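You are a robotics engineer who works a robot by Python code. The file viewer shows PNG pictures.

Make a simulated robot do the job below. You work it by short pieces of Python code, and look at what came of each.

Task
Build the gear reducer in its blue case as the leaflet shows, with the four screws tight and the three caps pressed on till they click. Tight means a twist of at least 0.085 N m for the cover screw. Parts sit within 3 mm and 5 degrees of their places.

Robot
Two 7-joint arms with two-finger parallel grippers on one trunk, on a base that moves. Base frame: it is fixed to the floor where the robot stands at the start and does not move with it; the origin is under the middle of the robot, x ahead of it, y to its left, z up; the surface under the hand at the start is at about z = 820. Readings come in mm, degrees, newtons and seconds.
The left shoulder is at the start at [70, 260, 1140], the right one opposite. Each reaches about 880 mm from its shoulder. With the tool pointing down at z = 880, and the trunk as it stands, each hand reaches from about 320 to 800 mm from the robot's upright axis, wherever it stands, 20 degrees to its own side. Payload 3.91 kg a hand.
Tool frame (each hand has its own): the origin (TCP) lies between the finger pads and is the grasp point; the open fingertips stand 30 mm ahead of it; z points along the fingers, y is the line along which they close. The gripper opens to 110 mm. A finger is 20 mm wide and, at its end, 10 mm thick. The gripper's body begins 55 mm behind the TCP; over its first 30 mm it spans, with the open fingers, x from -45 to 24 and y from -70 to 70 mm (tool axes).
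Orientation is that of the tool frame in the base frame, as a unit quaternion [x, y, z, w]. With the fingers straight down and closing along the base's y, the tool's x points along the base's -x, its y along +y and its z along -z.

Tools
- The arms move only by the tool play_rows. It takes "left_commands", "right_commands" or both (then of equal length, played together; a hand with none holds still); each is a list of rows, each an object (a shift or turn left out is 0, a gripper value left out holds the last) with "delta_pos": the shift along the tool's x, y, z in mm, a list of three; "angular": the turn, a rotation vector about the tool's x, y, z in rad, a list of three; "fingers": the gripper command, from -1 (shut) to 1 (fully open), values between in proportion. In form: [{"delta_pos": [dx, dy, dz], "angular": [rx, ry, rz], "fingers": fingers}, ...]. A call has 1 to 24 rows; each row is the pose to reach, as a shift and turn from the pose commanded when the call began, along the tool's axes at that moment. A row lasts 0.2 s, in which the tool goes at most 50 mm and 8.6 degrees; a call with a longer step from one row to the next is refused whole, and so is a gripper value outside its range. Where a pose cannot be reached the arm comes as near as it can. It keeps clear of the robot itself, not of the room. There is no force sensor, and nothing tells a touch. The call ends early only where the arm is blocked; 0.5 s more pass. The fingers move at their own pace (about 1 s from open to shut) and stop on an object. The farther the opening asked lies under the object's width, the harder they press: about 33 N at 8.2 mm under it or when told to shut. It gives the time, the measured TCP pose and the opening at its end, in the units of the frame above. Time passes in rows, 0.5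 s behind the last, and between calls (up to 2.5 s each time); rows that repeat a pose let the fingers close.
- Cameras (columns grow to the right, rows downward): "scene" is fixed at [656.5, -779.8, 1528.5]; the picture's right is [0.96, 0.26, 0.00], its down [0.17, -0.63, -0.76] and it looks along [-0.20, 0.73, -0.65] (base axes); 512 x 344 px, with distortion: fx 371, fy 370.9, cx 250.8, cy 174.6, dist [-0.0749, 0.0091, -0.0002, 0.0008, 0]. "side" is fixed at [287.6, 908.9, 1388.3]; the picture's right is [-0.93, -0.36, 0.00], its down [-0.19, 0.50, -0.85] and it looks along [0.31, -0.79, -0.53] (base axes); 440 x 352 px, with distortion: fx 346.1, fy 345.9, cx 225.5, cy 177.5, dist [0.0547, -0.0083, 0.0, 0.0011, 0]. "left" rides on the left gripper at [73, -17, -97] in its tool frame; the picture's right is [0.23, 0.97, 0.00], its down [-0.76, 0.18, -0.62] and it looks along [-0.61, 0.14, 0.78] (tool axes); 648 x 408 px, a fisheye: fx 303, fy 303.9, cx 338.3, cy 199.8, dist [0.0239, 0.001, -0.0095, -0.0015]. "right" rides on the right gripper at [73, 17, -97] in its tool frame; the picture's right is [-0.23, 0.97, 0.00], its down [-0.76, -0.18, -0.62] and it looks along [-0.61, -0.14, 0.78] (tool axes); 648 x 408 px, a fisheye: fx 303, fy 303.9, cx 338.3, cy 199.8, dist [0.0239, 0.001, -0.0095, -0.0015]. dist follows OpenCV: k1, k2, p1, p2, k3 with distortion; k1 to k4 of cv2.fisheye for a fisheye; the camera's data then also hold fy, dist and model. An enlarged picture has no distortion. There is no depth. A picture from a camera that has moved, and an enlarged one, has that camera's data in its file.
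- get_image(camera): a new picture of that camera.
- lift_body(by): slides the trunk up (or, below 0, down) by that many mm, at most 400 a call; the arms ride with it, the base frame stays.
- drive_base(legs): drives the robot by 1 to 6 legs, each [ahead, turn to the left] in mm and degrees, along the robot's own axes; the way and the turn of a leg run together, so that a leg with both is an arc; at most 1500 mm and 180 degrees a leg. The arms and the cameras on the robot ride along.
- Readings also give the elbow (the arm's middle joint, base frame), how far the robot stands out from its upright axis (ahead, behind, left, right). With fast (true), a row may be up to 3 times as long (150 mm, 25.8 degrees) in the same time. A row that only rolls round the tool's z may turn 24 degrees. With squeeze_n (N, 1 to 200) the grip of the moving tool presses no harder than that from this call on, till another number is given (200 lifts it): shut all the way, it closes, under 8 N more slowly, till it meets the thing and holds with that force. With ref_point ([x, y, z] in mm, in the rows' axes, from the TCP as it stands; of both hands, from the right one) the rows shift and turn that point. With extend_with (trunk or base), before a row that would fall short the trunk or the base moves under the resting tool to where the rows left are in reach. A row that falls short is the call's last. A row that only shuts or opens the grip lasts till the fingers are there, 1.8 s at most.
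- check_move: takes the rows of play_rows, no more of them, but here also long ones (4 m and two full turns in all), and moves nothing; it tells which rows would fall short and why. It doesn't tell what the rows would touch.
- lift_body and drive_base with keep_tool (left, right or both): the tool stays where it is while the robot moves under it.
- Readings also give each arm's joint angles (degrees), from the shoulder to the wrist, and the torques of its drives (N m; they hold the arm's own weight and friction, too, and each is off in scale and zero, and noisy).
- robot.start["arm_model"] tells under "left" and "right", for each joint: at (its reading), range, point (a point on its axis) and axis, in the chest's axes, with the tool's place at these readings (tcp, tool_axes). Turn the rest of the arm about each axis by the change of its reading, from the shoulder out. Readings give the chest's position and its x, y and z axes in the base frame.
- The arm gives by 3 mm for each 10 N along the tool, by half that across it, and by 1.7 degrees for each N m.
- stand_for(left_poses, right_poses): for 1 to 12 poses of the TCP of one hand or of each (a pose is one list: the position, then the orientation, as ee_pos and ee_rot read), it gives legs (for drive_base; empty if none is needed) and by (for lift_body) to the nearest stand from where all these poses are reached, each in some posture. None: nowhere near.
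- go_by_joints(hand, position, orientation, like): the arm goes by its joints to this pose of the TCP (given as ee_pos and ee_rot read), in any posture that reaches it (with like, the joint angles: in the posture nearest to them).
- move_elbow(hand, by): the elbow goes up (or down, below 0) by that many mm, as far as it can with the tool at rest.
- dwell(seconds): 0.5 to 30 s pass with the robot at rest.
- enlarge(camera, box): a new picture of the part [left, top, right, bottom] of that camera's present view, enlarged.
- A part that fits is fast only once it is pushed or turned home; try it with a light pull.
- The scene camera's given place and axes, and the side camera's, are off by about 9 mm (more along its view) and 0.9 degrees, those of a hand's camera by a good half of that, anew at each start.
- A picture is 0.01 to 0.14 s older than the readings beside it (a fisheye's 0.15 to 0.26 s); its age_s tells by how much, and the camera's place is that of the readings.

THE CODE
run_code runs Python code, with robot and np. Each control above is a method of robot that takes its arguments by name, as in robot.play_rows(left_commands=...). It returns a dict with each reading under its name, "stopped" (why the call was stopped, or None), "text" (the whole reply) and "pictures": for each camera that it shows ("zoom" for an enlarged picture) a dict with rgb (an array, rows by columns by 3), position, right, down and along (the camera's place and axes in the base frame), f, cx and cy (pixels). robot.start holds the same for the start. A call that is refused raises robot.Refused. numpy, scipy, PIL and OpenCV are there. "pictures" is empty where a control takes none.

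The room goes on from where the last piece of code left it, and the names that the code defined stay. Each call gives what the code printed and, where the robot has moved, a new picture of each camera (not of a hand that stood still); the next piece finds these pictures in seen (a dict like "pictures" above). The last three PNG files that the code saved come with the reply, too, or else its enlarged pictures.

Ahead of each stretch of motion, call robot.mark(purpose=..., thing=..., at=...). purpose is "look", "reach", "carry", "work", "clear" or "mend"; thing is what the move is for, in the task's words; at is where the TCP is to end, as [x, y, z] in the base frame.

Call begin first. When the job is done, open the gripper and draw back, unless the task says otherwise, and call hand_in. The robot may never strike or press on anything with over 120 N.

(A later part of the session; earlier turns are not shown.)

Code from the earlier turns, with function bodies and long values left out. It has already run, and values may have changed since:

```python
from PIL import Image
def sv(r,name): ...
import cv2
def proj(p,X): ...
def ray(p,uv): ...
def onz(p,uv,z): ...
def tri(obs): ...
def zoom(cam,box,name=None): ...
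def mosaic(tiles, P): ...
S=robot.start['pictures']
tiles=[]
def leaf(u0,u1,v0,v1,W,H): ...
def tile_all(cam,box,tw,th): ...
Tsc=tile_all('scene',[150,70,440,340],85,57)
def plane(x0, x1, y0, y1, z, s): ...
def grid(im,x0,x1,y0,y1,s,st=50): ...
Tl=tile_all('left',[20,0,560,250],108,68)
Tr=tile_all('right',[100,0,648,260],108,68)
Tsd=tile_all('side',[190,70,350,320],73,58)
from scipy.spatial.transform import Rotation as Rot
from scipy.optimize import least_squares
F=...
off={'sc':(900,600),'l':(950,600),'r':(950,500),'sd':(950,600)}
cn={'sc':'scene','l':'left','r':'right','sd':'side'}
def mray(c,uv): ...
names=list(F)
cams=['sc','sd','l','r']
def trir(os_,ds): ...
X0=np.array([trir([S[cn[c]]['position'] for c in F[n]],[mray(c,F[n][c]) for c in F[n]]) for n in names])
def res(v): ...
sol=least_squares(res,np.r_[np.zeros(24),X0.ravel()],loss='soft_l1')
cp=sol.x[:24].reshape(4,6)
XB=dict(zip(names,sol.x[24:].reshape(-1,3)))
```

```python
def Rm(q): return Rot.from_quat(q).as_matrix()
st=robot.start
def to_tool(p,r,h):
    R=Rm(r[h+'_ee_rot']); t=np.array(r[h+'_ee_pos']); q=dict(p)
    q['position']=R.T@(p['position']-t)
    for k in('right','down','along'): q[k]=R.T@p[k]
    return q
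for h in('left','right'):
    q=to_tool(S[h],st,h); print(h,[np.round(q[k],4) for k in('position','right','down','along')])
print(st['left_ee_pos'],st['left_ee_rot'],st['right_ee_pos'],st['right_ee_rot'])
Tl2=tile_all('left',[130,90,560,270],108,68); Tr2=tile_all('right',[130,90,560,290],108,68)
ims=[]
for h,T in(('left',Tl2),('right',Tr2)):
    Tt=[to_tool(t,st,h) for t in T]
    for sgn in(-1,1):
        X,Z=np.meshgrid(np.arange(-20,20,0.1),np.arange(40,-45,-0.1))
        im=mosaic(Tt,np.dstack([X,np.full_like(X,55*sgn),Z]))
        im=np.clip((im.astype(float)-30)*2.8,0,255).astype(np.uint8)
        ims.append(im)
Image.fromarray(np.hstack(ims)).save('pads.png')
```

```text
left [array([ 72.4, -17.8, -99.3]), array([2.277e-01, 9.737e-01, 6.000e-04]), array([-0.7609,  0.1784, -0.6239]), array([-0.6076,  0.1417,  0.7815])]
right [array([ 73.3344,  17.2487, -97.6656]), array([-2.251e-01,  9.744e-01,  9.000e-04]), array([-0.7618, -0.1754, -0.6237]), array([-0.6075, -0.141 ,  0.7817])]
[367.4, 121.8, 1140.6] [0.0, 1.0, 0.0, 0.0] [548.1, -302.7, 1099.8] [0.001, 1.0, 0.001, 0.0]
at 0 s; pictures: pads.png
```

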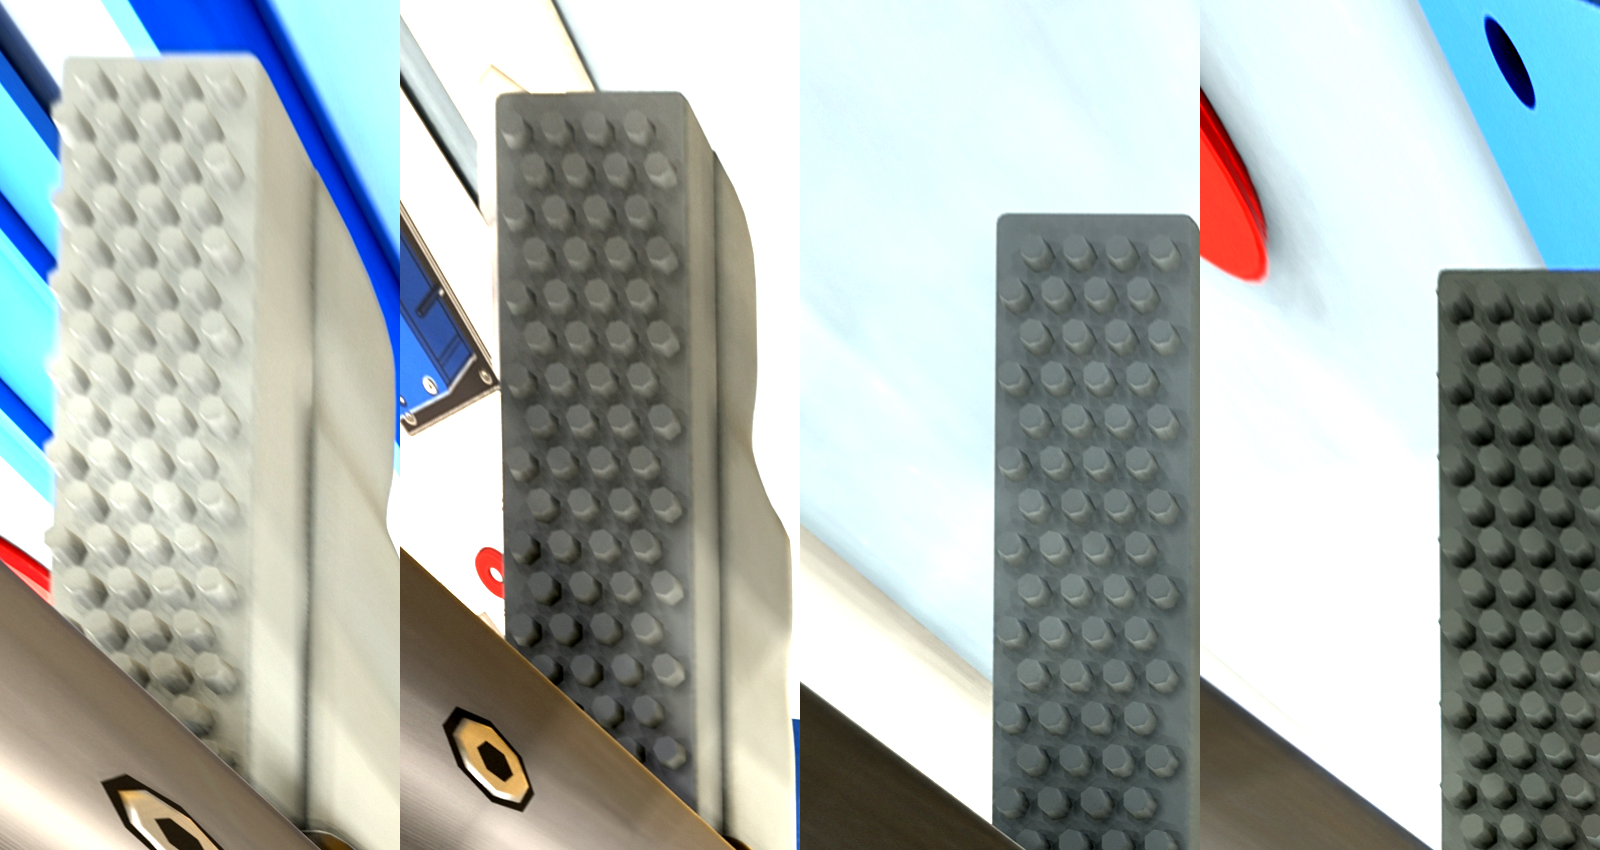

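```python
NOM={h:to_tool(S[h],st,h) for h in('left','right')}
# hand-picked: (panel px) -> (row, col)
pk={('left',-1):{(0,3):(225,82),(0,0):(98,80),(2,3):(220,160),(4,3):(217,246),(6,3):(217,331),(8,3):(214,415),(10,3):(213,498),(12,3):(211,583),(14,3):(208,668),(12,0):(85,583),(11,1):(103,541)},
('left',1):{(0,0):(515,126),(0,3):(637,126),(1,3):(659,168),(5,3):(662,335),(5,0):(538,336),(9,3):(664,502),(9,0):(540,504),(13,3):(667,667),(11,0):(542,587),(15,3):(668,750)},
('right',-1):{(0,0):(1033,249),(0,3):(1161,249),(1,0):(1012,292),(4,0):(1032,418),(4,3):(1160,418),(8,0):(1031,588),(8,3):(1159,588),(12,0):(1030,758),(12,3):(1158,758),(13,0):(1008,800)},
('right',1):{(0,0):(1458,300),(0,2):(1540,300),(1,0):(1478,340),(5,0):(1477,502),(5,2):(1557,502),(9,0):(1477,664),(9,2):(1557,664),(13,0):(1476,827),(13,2):(1556,827)}}
edges={('left',-1):dict(tip=[(80,57),(240,54)],far=[(64,80),(58,160),(52,420)]),('left',1):dict(tip=[(510,93),(670,92)],far=[(496,110),(501,400),(505,620)]),
('right',-1):dict(tip=[(1010,214),(1180,214)],far=[(996,230),(995,500),(993,800)]),('right',1):dict(tip=[(1455,269),(1590,270)],far=[(1438,300),(1440,500),(1441,760)])}
pan={('left',-1):0,('left',1):1,('right',-1):2,('right',1):3}
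def padray(key,uv):
    P=np.array([(uv[0]-400*pan[key])*0.1-20,55*key[1],40-uv[1]*0.1]); d=P-NOM[key[0]]['position']; return d/np.linalg.norm(d)
def fres(v):
    r=[]; px,pz,z0,hd=v[12:16]
    for key in pk:
        h,sg=key; c=v[:6] if h=='left' else v[6:12]
        o=NOM[h]['position']+c[:3]; R=Rot.from_rotvec(c[3:])
        for (row,col),uv in pk[key].items():
            d=R.apply(padray(key,uv)); P=o+d*((55*sg)-o[1])/d[1]
            x=(col-1.5)*px+(0.25*px if (row%2==0)==(sg<0) else -0.25*px)
            r+=[(P[0]-x)/.15,(P[2]-(z0-row*pz))/.15]
        for e,L in edges[key].items():
            for uv in L:
                d=R.apply(padray(key,uv)); P=o+d*(((55+hd)*sg)-o[1])/d[1]
                r.append(((P[2]-30) if e=='tip' else (P[0]+v[16]))/.15)
    return np.array(r)
s2=least_squares(fres,np.r_[np.zeros(12),4.2,4.2,26.5,0.5,10])
print(np.round(s2.x[:3],2),np.round(np.degrees(s2.x[3:6]),2),np.round(s2.x[6:9],2),np.round(np.degrees(s2.x[9:12]),2),s2.x[12:],np.sqrt(np.mean(s2.fun**2)))
cov=np.linalg.inv(s2.jac.T@s2.jac); print(np.round(np.sqrt(np.diag(cov)),4))
def fixcam(p,c):
    q=dict(p); q['position']=p['position']+c[:3]; R=Rot.from_rotvec(c[3:])
    for k in('right','down','along'): q[k]=R.apply(p[k])
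    return q
ims=[]
for h,T,c in(('left',Tl2,s2.x[:6]),('right',Tr2,s2.x[6:12])):
    Tt=[fixcam(to_tool(t,st,h),c) for t in T]
    for sgn in(-1,1):
        X,Z=np.meshgrid(np.arange(-15,15,0.075),np.arange(35,-35,-0.075))
        im=mosaic(Tt,np.dstack([X,np.full_like(X,55*sgn),Z]))
        im=np.clip((im.astype(float)-30)*2.4,0,255).astype(np.uint8)
        px,pz,z0,hd=s2.x[12:16]
        for row in range(15):
            for col in range(4):
                x=(col-1.5)*px+(0.25*px if (row%2==0)==(sgn<0) else -0.25*px)
                cv2.circle(im,(int(round((x+15)/.075)),int(round((35-z0+row*pz)/.075))),2,(255,0,0),-1)
        ims.append(im)
Image.fromarray(np.hstack(ims)).save('pads.png')
```

```text
[ 2.26 -2.96 -2.44] [-0.82  0.15  0.01] [-9.9  -0.99 12.89] [-0.15 -0.25  0.45] [ 4.13320881  4.17925105 26.06620586  0.33162183  9.40634679] 0.964480151886213
[0.1474 0.1276 0.1926 0.0006 0.0014 0.0008 0.1337 0.1647 0.1793 0.0008
 0.0014 0.001  0.0171 0.0049 0.162  0.0596 0.1049]
at 0 s; pictures: pads.png
```

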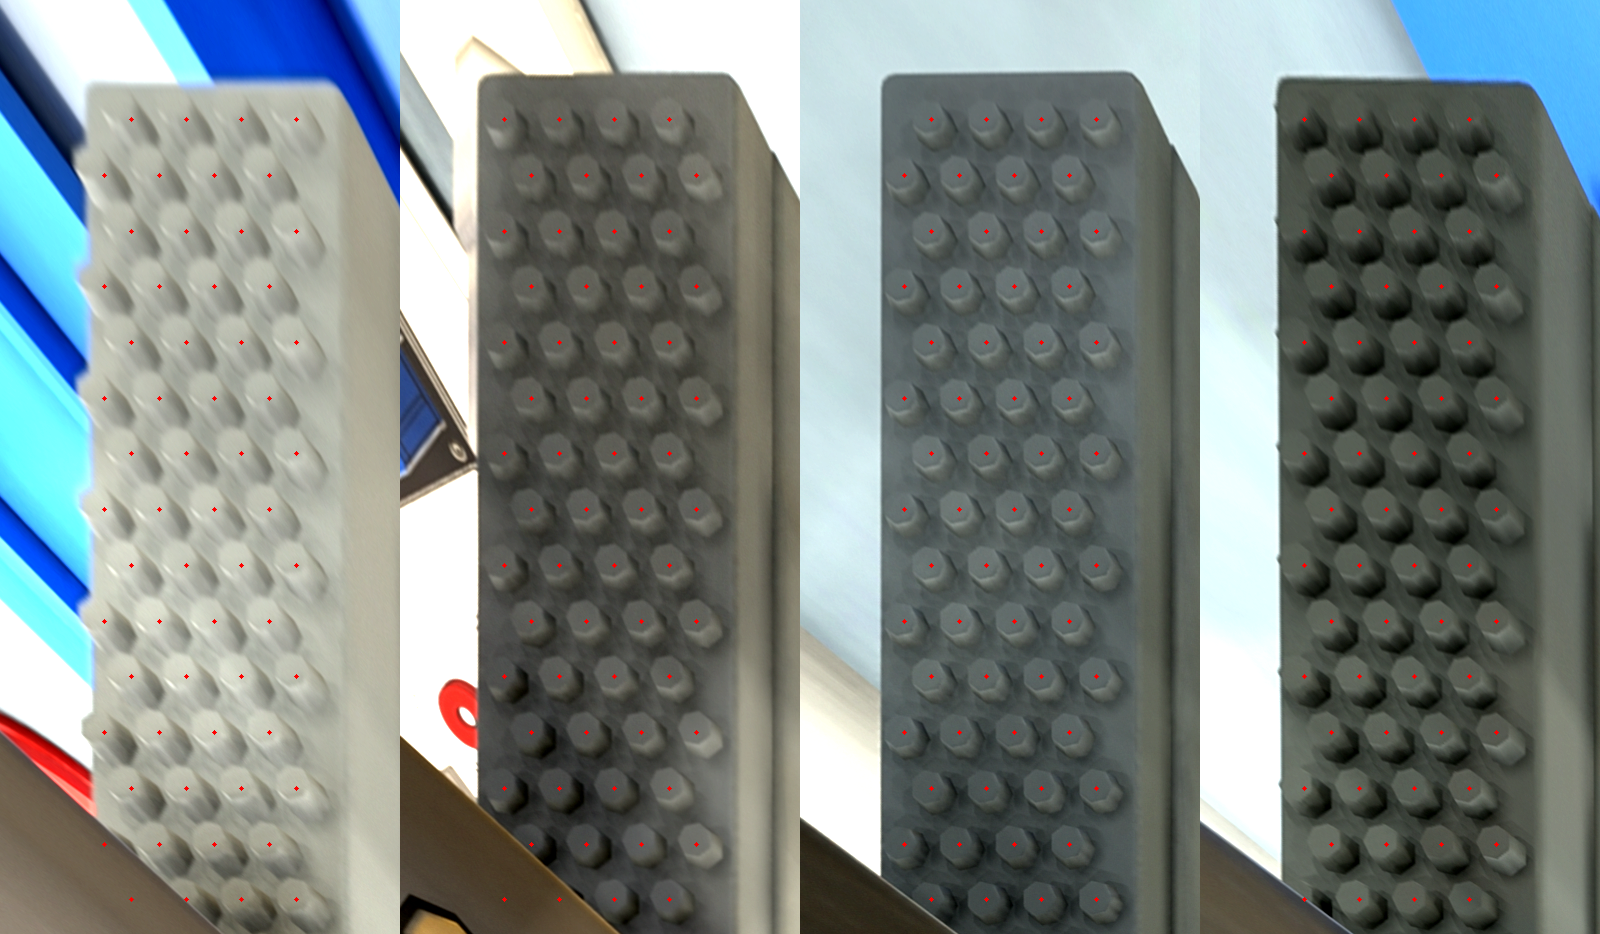

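```python
MC={'left':s2.x[:6].copy(),'right':s2.x[6:12].copy()}
pri={}
for c,h in(('l','left'),('r','right')):
    R=Rm(st[h+'_ee_rot']); pri[c]=np.r_[R@MC[h][:3],R@MC[h][3:]]
def res(v):
    cp=v[:24].reshape(4,6); X=v[24:].reshape(-1,3); r=[]
    for i,n in enumerate(names):
        for c,uv in F[n].items():
            k=cams.index(c); d=Rot.from_rotvec(cp[k,3:]).apply(mray(c,uv)); o=S[cn[c]]['position']+cp[k,:3]
            r+=list(np.cross(X[i]-o,d)/0.3)
    for k,(sp,sr) in enumerate([(8,.6),(8,.6),(.7,.15),(.7,.15)]):
        m=pri.get(cams[k],np.zeros(6))
        r+=list((cp[k,:3]-m[:3])/sp)+list((cp[k,3:]-m[3:])/np.radians(sr))
    for grp in (['bA','bB','bC','bD','bE','bF'],['cvFL','cvML','cvNL','cvFR','cvMR','cvNR'],['csFL','csNL','csFR','csNR'],['srL','srR'],['ringL','ringM','ringR']):
        z=np.array([X[names.index(g),2] for g in grp]); r+=list((z-z.mean())/0.1)
    return np.array(r)
sol=least_squares(res,sol.x,loss='soft_l1')
cp=sol.x[:24].reshape(4,6); XB=dict(zip(names,sol.x[24:].reshape(-1,3)))
print(np.round(cp[:,:3],1),np.round(np.degrees(cp[:,3:]),2),np.sqrt(np.mean(sol.fun**2)))
print(pri['l'][:3],np.degrees(pri['l'][3:]),pri['r'][:3],np.degrees(pri['r'][3:]))
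for n in names: print(n,np.round(XB[n],1))
CP={cn[c]:cp[k].copy() for k,c in enumerate(cams)}
T0={'scene':[fixcam(t,CP['scene']) for t in Tsc],'side':[fixcam(t,CP['side']) for t in Tsd],'left':[fixcam(t,CP['left']) for t in Tl],'right':[fixcam(t,CP['right']) for t in Tr]}
def side_view(T,P,w=30,z0=812,z1=852,s=8):
    # vertical plane through P facing the camera
    o=T[0]['position']; a=np.array(P[:2])-o[:2]; a/=np.linalg.norm(a); r=np.array([a[1],-a[0],0])
    U,Z=np.meshgrid(np.arange(-w,w,1/s),np.arange(z1,z0,-1/s))
    Q=np.array([P[0],P[1],0])+U[...,None]*r; Q[...,2]=Z
    return mosaic(T,Q)
def top_view(T,P,w=30,s=8,z=None):
    z=P[2] if z is None else z
    return mosaic(T,plane(P[0]-w,P[0]+w,P[1]-w,P[1]+w,z,s)[:int(2*w*s),:int(2*w*s)])
rows=[]
for n,cs in(('bE',['scene','right','side']),('sp1',['scene','right','side']),('ycap',['scene','right','side'])):
    rows.append(np.hstack([top_view(T0[c],XB[n],w=40,s=6) for c in cs]))
Image.fromarray(np.vstack(rows)).save('a.png')
```

```text
[[  9.3   8.5  -7.1]
 [  3.4  -9.7  -8.1]
 [ -2.   -2.6   2.4]
 [  9.5  -1.3 -12.8]] [[-0.8   0.11 -0.34]
 [ 0.19  0.04  0.06]
 [ 0.6   0.24 -0.03]
 [ 0.17 -0.05  0.03]] 0.5148394517565851
[-2.26053261 -2.9649572   2.43586495] [ 0.82063609  0.15304496 -0.01168372] [  9.89453109  -0.98559868 -12.8940587 ] [ 0.14926329 -0.24459375 -0.44571421]
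bA [ 403.  -239.2  834.2]
bB [ 431.4 -318.1  834.2]
bC [ 456.3 -388.5  834.2]
bD [ 367.1 -307.5  834.2]
bE [ 712.4 -305.1  834.2]
bF [897.2 334.3 834.2]
sp1 [ 775.8 -303.6  839.7]
sp2 [807.9  71.7 838.9]
ycap [ 623.6 -244.9  830.8]
rcap1 [ 771.1 -183.6  830.1]
cvFL [677.1  26.6 842.6]
cvML [635.4  32.5 842.6]
cvNL [593.8  38.1 842.6]
cvFR [ 647.5 -186.7  842.6]
cvMR [ 606.  -181.1  842.6]
cvNR [ 564.4 -175.3  842.6]
csFL [484.1  53.3 897.6]
csNL [400.9  64.8 897.6]
csFR [ 454.6 -160.1  897.6]
csNR [ 371.4 -148.5  897.6]
srL [ 541.2 -249.8  830.9]
srR [ 517.7 -418.2  830.9]
shR [526.8 195.7 838.7]
ringL [437.1  21.2 842.9]
ringM [429.  -37.7 842.8]
ringR [420.9 -96.9 842.9]
gBig [451.6 458.5 838.6]
gSm [388.3 290.2 839.5]
kBig [891.9 207.1 838.7]
kSm [ 854.9 -206.4  840.7]
krL [ 581.7 -467.1  863.1]
shaftR [530.5 220.  926.2]
shaftM [538.5 277.7 897. ]
shaftL [546.5 334.9 926.1]
plFL [499.8  72.3 828.5]
plNL [391.   87.7 828.7]
plNR [ 355.3 -167.4  828.4]
at 0 s; pictures: a.png
```

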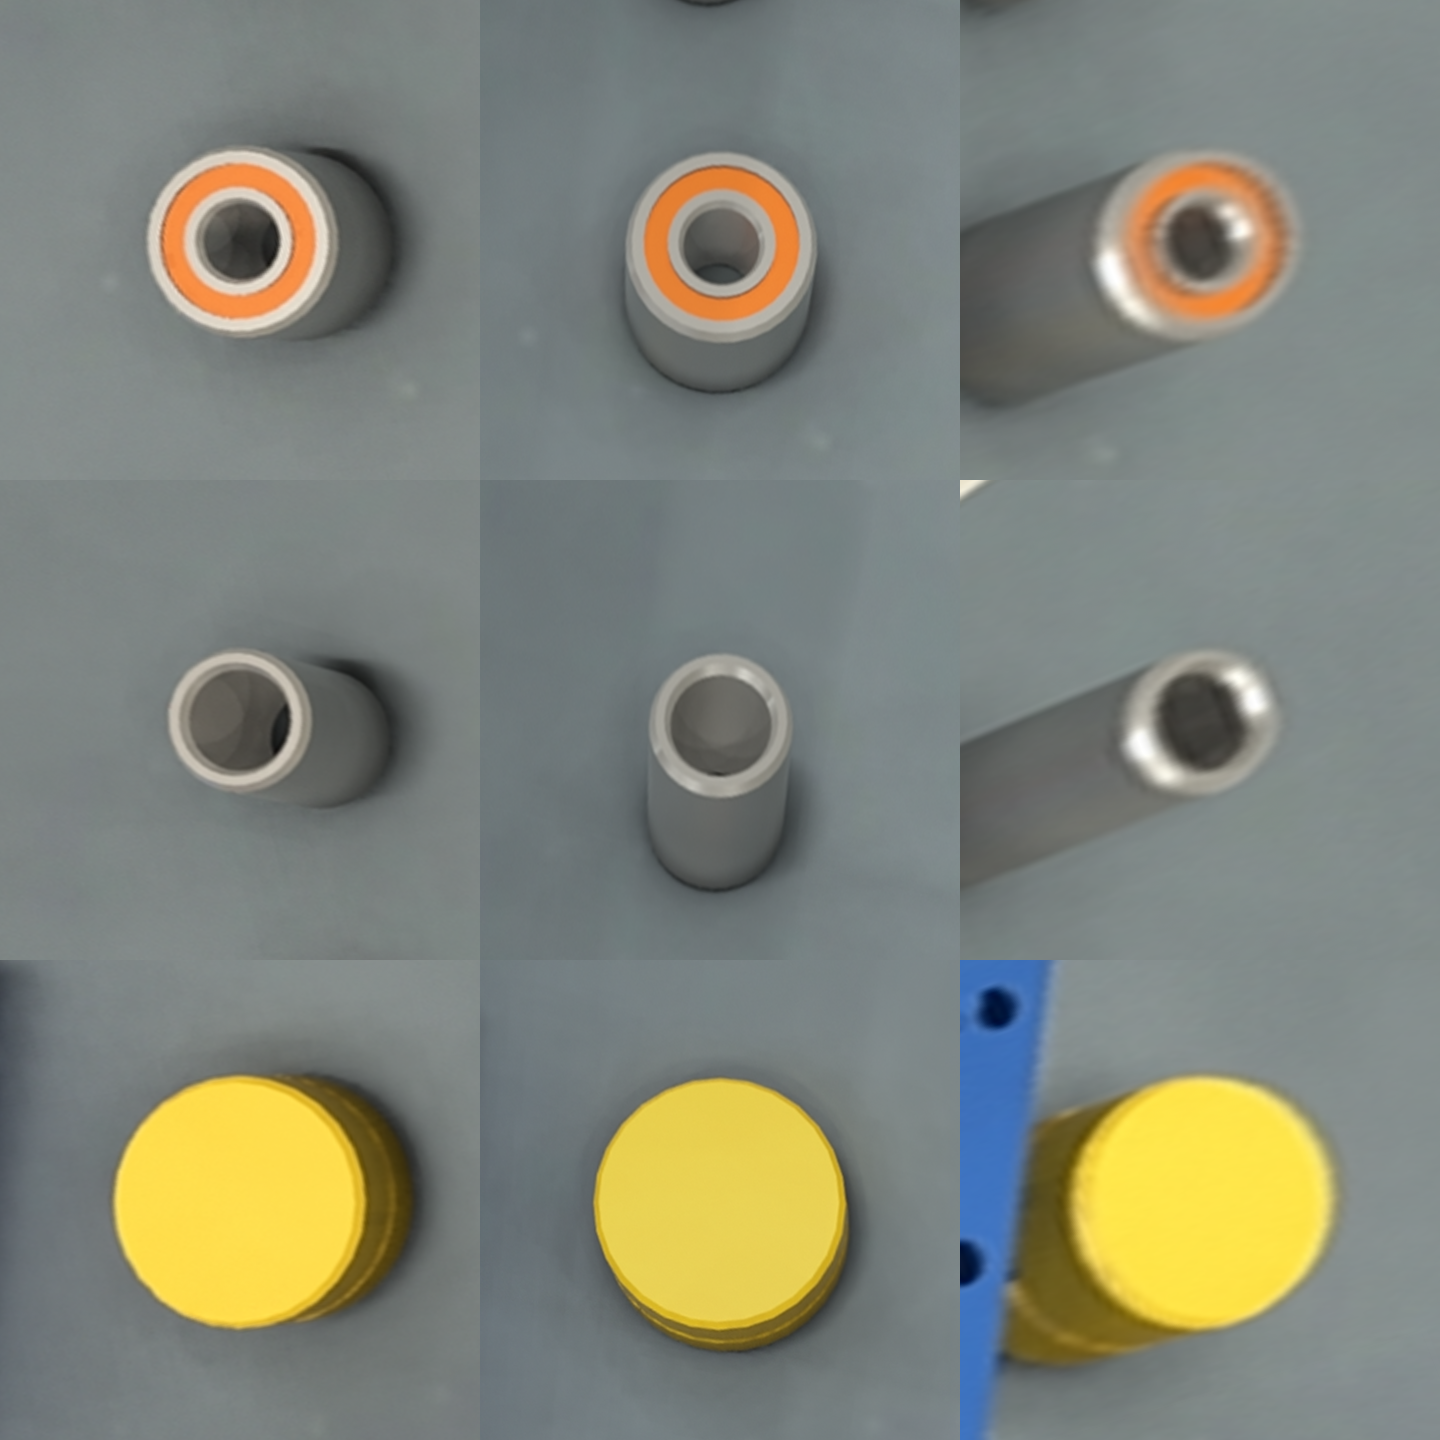

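```python
a=np.hstack([top_view(T0['left'],XB['gBig'],w=55,s=7),top_view(T0['side'],XB['gBig'],w=55,s=7)])
b=np.hstack([top_view(T0['scene'],XB['kBig'],w=55,s=7),top_view(T0['right'],XB['kBig'],w=55,s=7)])
Image.fromarray(np.vstack([a,b])).save('a.png')
a=np.hstack([top_view(T0['left'],XB['gSm'],w=35,s=10),top_view(T0['side'],XB['gSm'],w=35,s=10)])
b=np.hstack([top_view(T0['scene'],XB['kSm'],w=35,s=10),top_view(T0['right'],XB['kSm'],w=35,s=10)])
Image.fromarray(np.vstack([a,b])).save('b.png')
ims=[side_view(T0[c],XB[n],w=16,z0=812,z1=935,s=8) for n,c in(('shaftL','side'),('shaftM','side'),('shaftR','side'),('shaftM','scene'),('shaftR','scene'),('shaftR','left'))]
Image.fromarray(np.hstack(ims)).save('c.png')
```

```text
at 0 s; pictures: a.png, b.png, c.png
```

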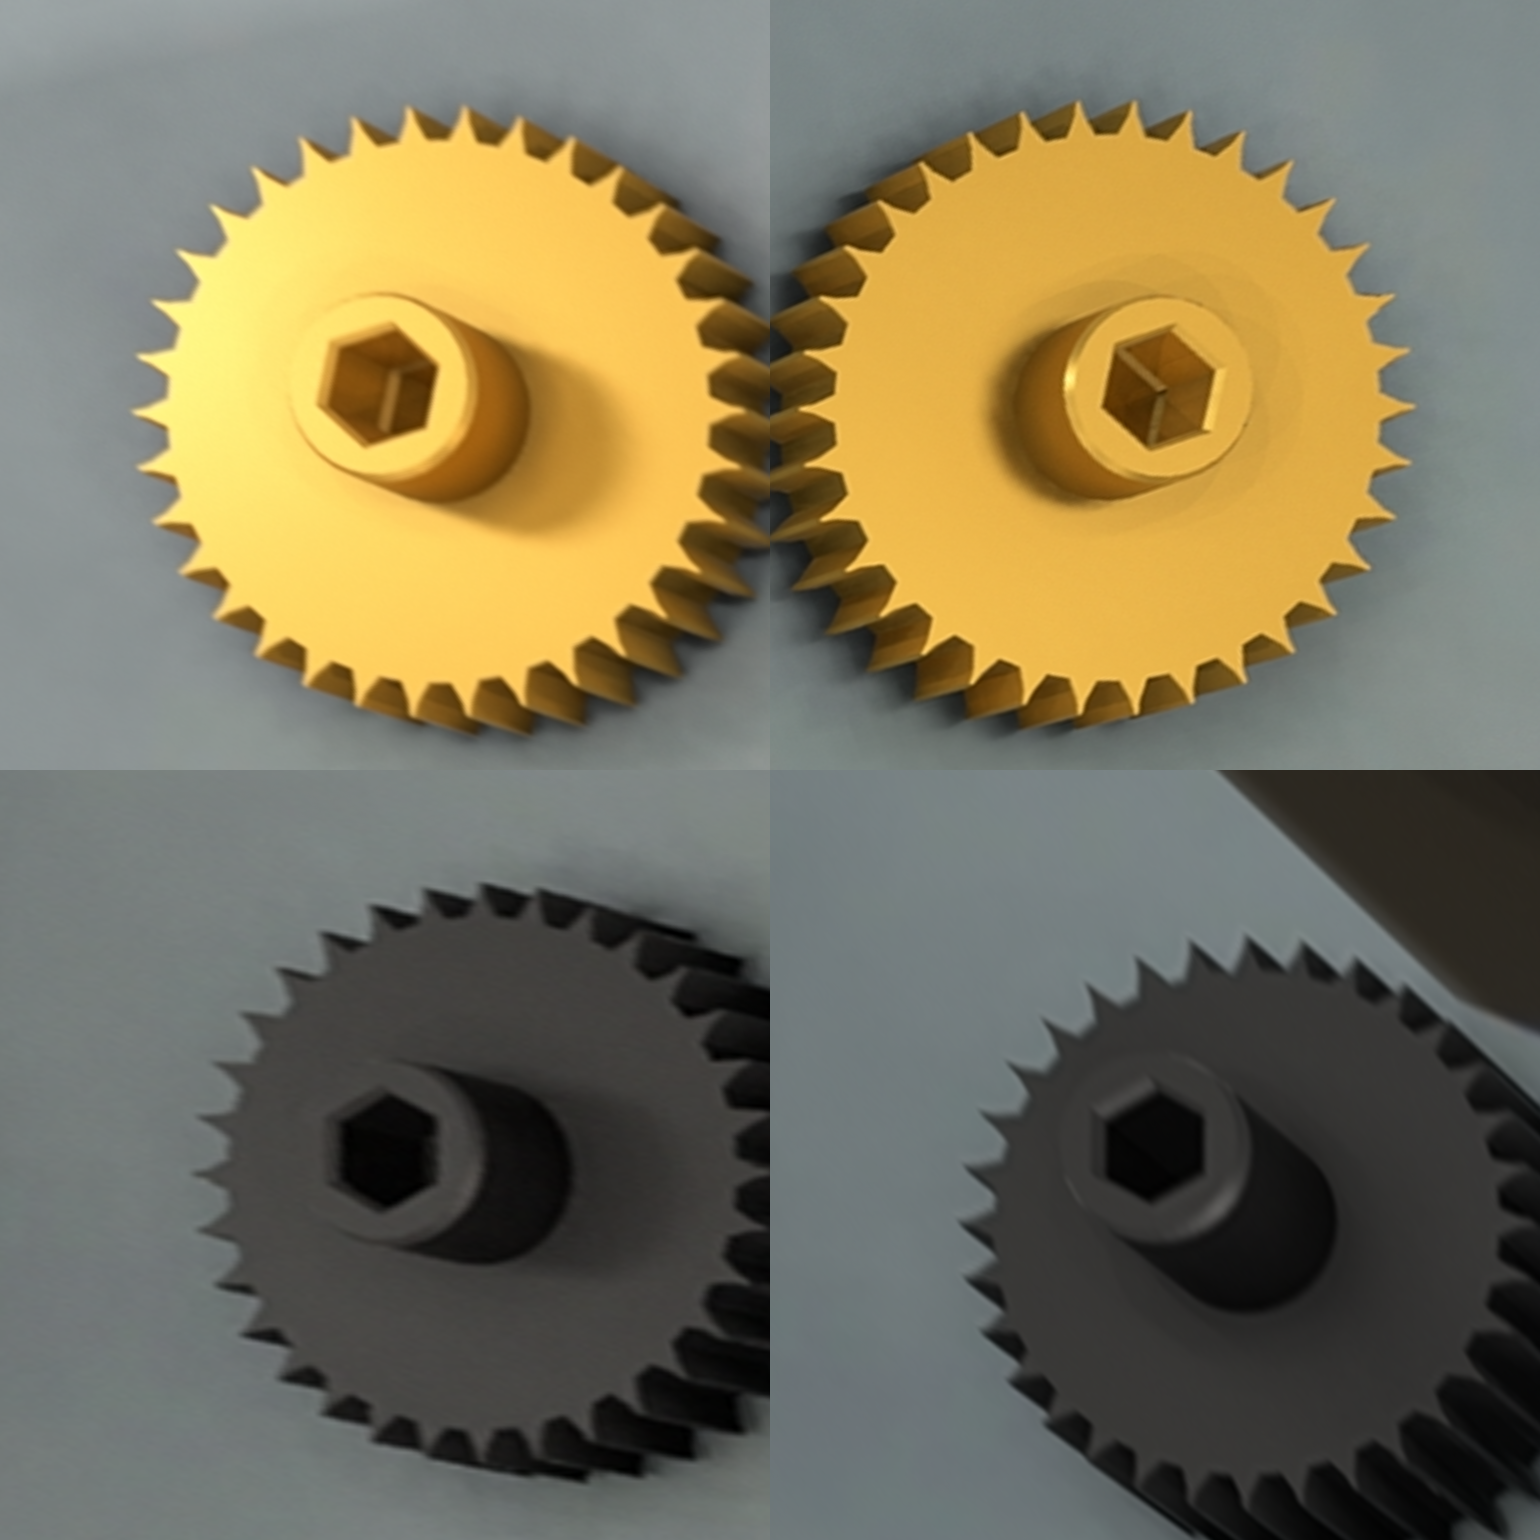

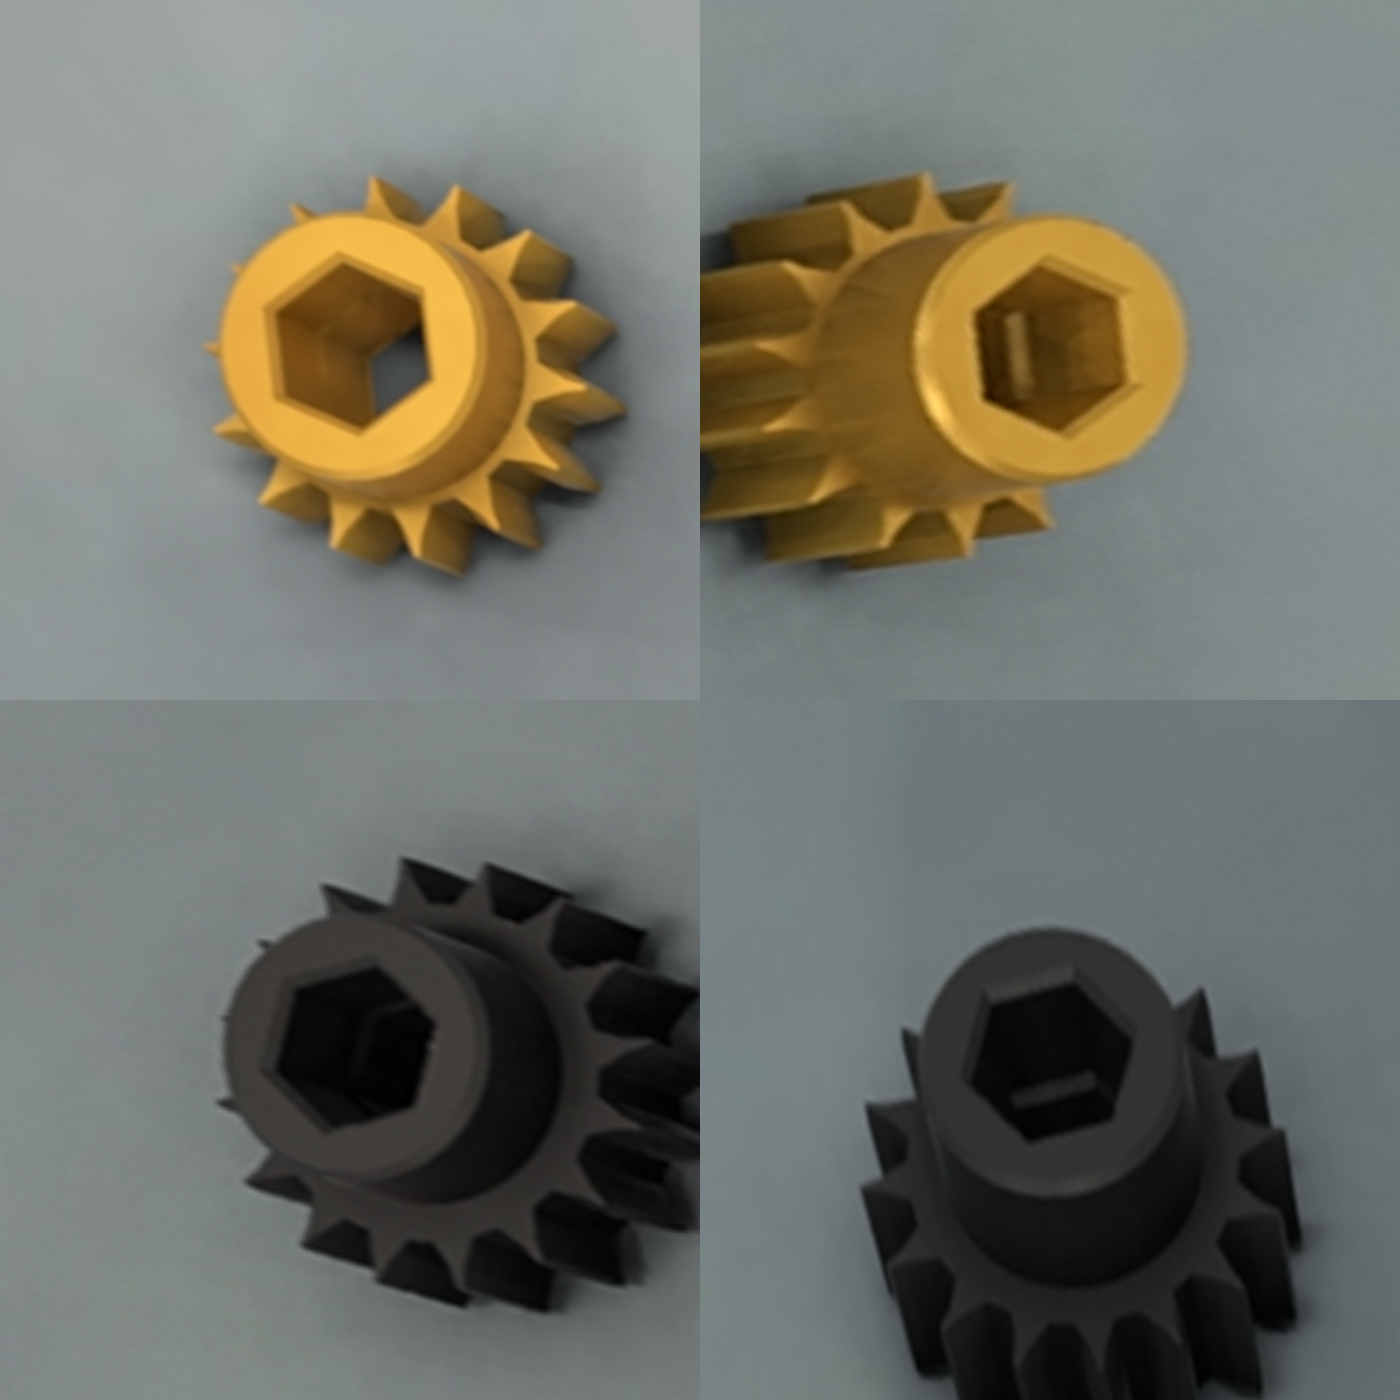

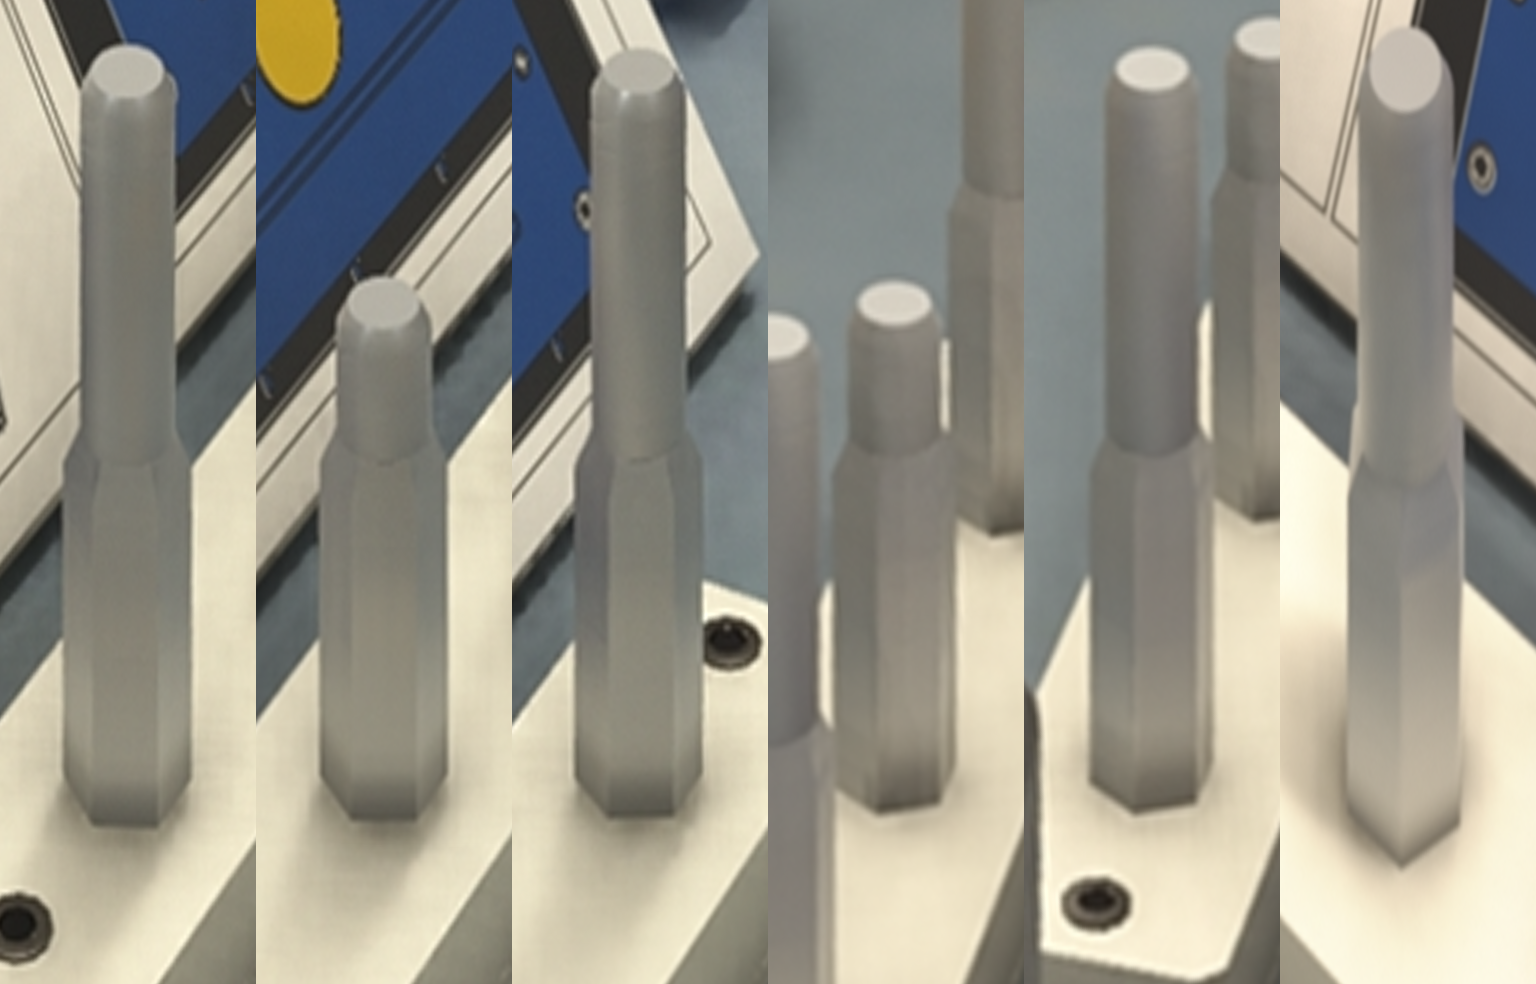

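```python
a=np.hstack([top_view(T0['left'],XB['ringM'],w=30,s=8),top_view(T0['right'],XB['ringR'],w=30,s=8),top_view(T0['side'],XB['ringR'],w=30,s=8)])
pinR=(XB['csFR']+XB['csNR'])/2; pinL=(XB['csFL']+XB['csNL'])/2
b=np.hstack([side_view(T0[c],P,w=12,z0=885,z1=915,s=16)[:480,:360] for c,P in(('side',pinL),('side',pinR),('scene',pinR),('right',pinR))])
Image.fromarray(np.vstack([a,b])).save('a.png')
u=(XB['srL']-XB['srR']); u/=np.linalg.norm(u); cen=(XB['srL']+XB['srR'])/2
print(u,np.degrees(np.arctan2(u[1],u[0])))
scr=[cen+u*k*41.5 for k in(1.5,.5,-.5,-1.5)]
a=np.hstack([side_view(T0[c],scr[i],w=12,z0=820,z1=860,s=16)[:640,:384] for c,i in(('side',0),('side',1),('scene',0),('scene',3))])
b=np.hstack([top_view(T0['right'],scr[i],w=12,s=16,z=843)[:384,:384] for i in range(4)])
Image.fromarray(np.vstack([a,b])).save('b.png')
zk=zoom('side',[262,70,312,120],'k1.png'); zk2=zoom('scene',[210,294,285,344]); zk3=zoom('right',[125,85,240,175])
Image.fromarray(np.hstack([cv2.resize(z['rgb'],(int(z['rgb'].shape[1]*600/z['rgb'].shape[0]),600)) for z in(zk,zk2,zk3)])).save('c.png')
import os; os.remove('k1.png')
```

```text
[ 1.38355566e-01  9.90382620e-01 -5.73245858e-05] 82.04729891224841
at 0 s; pictures: a.png, b.png
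```

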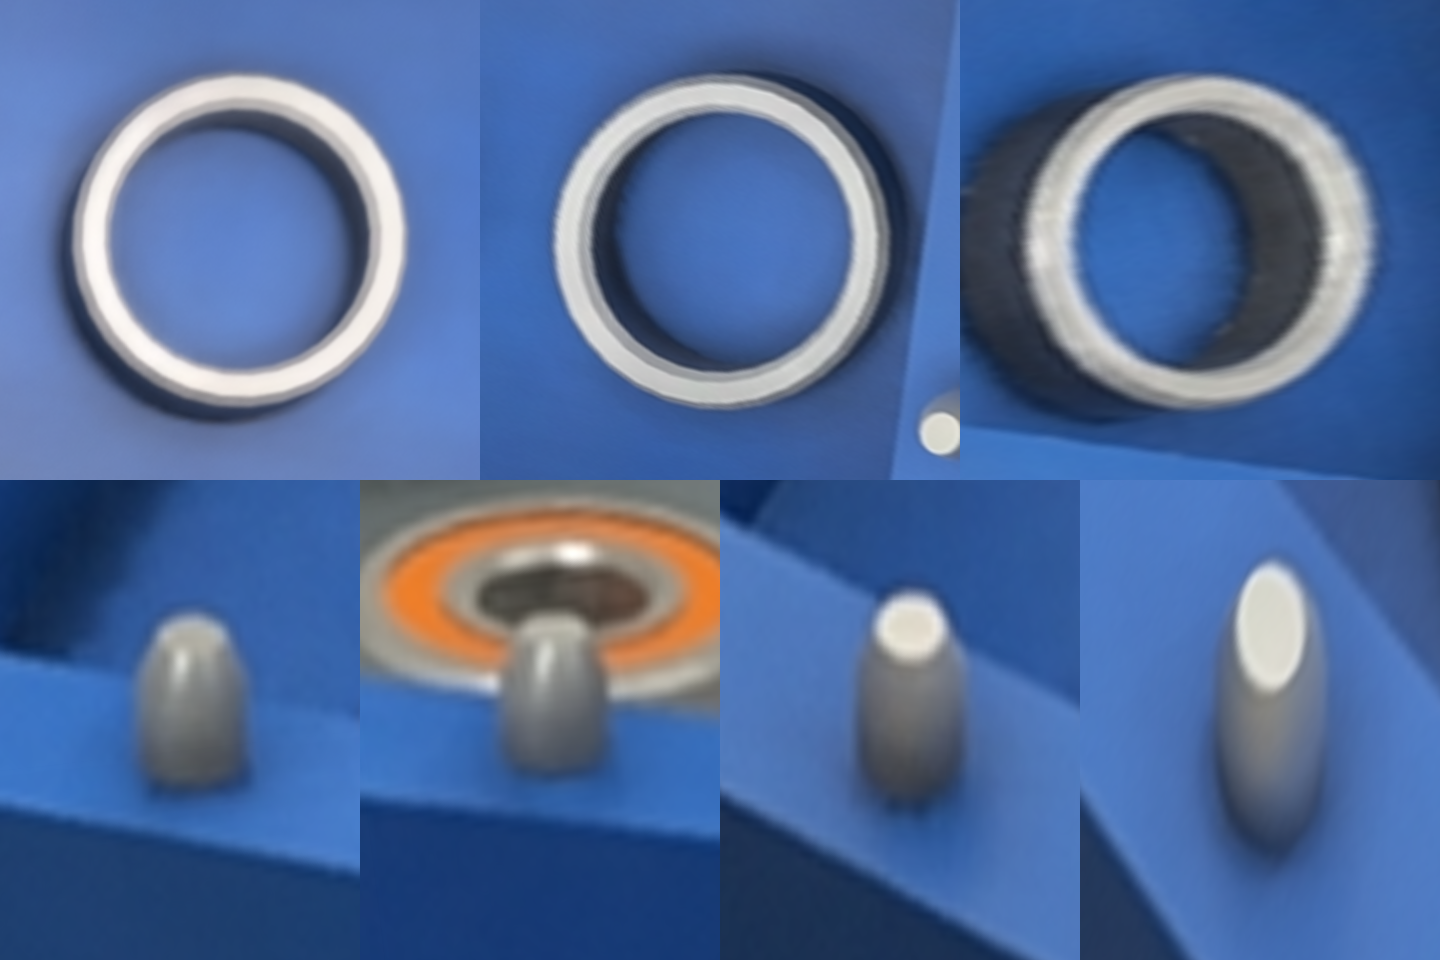

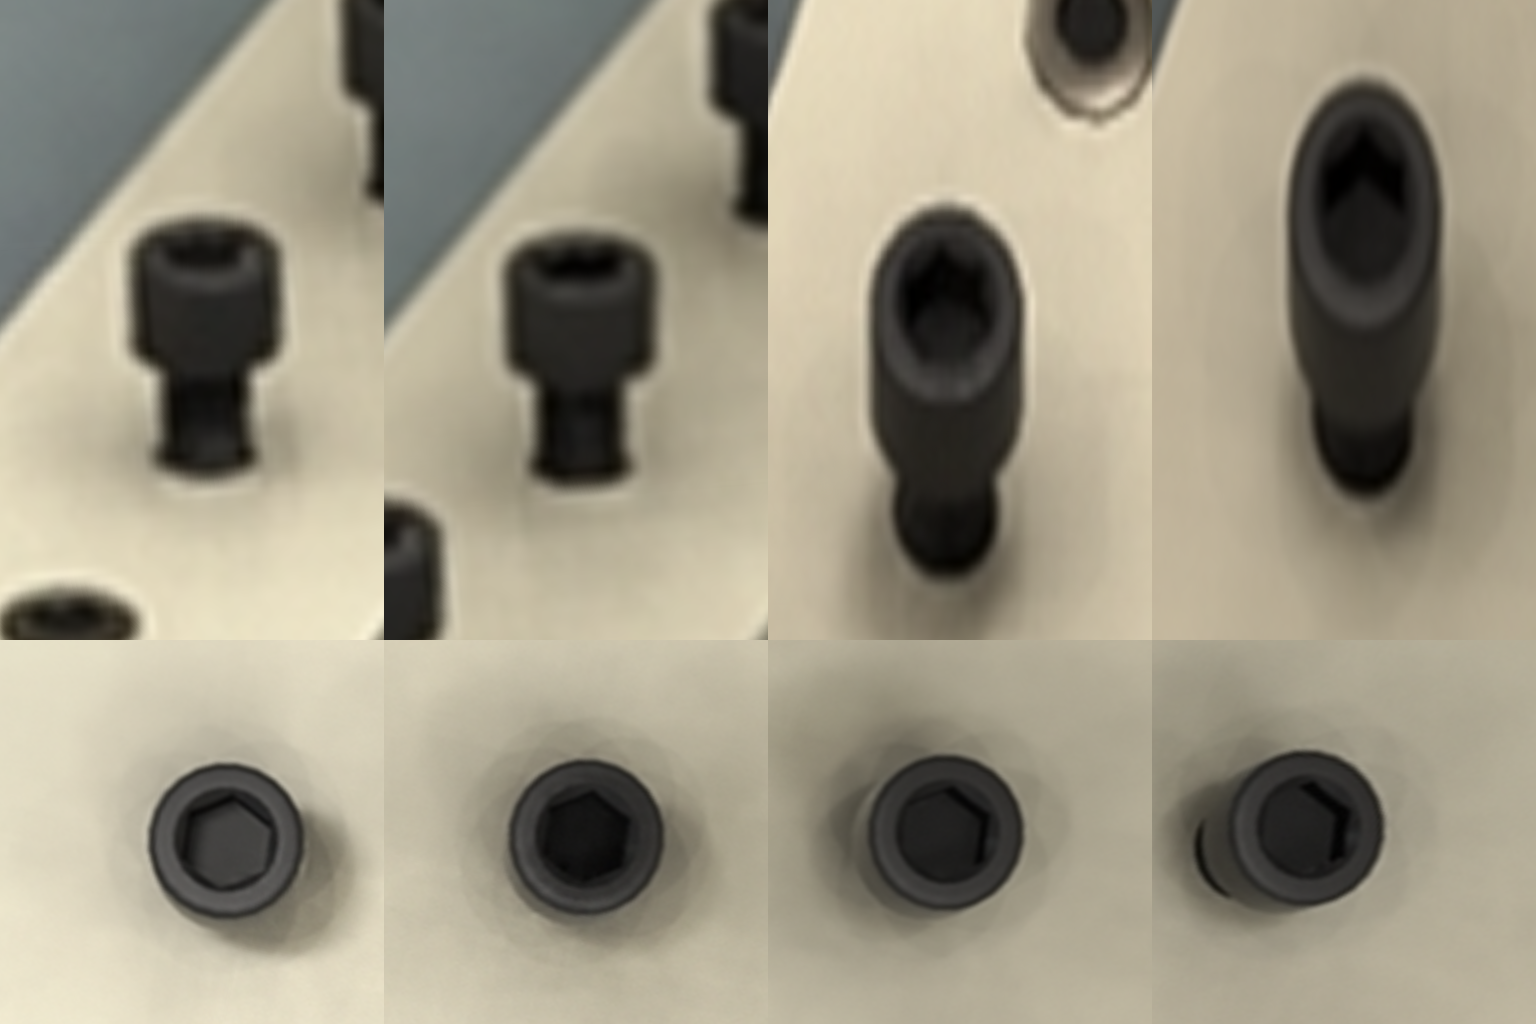

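```python
Image.fromarray(np.hstack([cv2.resize(z['rgb'],(int(z['rgb'].shape[1]*480/z['rgb'].shape[0]),480)) for z in(zk,zk2,zk3)])).save('c.png')
cvC=(XB['cvML']+XB['cvMR'])/2
a=np.hstack([side_view(T0['side'],XB['cvNR'],w=40,z0=810,z1=870,s=9),side_view(T0['scene'],XB['cvMR'],w=40,z0=810,z1=870,s=9)])
b=np.hstack([side_view(T0['side'],XB['ycap'],w=40,z0=800,z1=860,s=9),side_view(T0['scene'],XB['rcap1'],w=40,z0=800,z1=860,s=9)])
Image.fromarray(np.vstack([a,b])).save('a.png')
Image.fromarray(np.vstack([mosaic(T0[c],plane(540,700,-210,60,842.6,5)) for c in('scene','right')])).save('b.png')
def Rdown(yaw,tilt=0):
    # yaw: turn about base z from the start orientation; tilt: lean about the tool's y (positive: fingers point ahead)
    return Rot.from_euler('z',yaw,degrees=True)*Rot.from_quat([0,1,0,0])*Rot.from_euler('y',-tilt,degrees=True)
def pose(P,yaw,tilt=0): return [float(v) for v in P]+[float(v) for v in Rdown(yaw,tilt).as_quat()]
print(Rdown(0,20).apply([0,0,1]))
for h,n in(('right','kSm'),('right','sp1'),('right','bE'),('left','kBig'),('left','bF'),('left','sp2'),('right','sp2'),('right','kBig'),('left','gBig'),('right','bD')):
    P=XB[n]+[0,0,15]
    r=robot.stand_for(**{h+'_poses':[pose(P,-8)]}); print(h,n,r['text'][:200].replace('\n',' | '))
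```

```text
[ 0.34202014  0.         -0.93969262]
right kSm legs: [[300.0, 0.0]] | by: 0.0
right sp1 legs: [[225.0, 0.0]] | by: 0.0
right bE legs: [[150.0, 0.0]] | by: 0.0
left kBig legs: [[300.0, 0.0]] | by: 0.0
left bF legs: [[300.0, 0.0]] | by: 0.0
left sp2 legs: [[0.0, -18.4], [237.2, 0.0], [0.0, 18.4]] | by: 0.0
right sp2 legs: [[0.0, 33.7], [270.4, 0.0], [0.0, -33.7]] | by: 0.0
right kBig legs: [[0.0, 26.6], [335.4, 0.0], [0.0, -11.6]] | by: 0.0
left gBig legs: [] | by: 0.0
right bD legs: [[-75.0, 0.0]] | by: 0.0
at 0 s; pictures: scene, side, c.png, a.png, b.png
```

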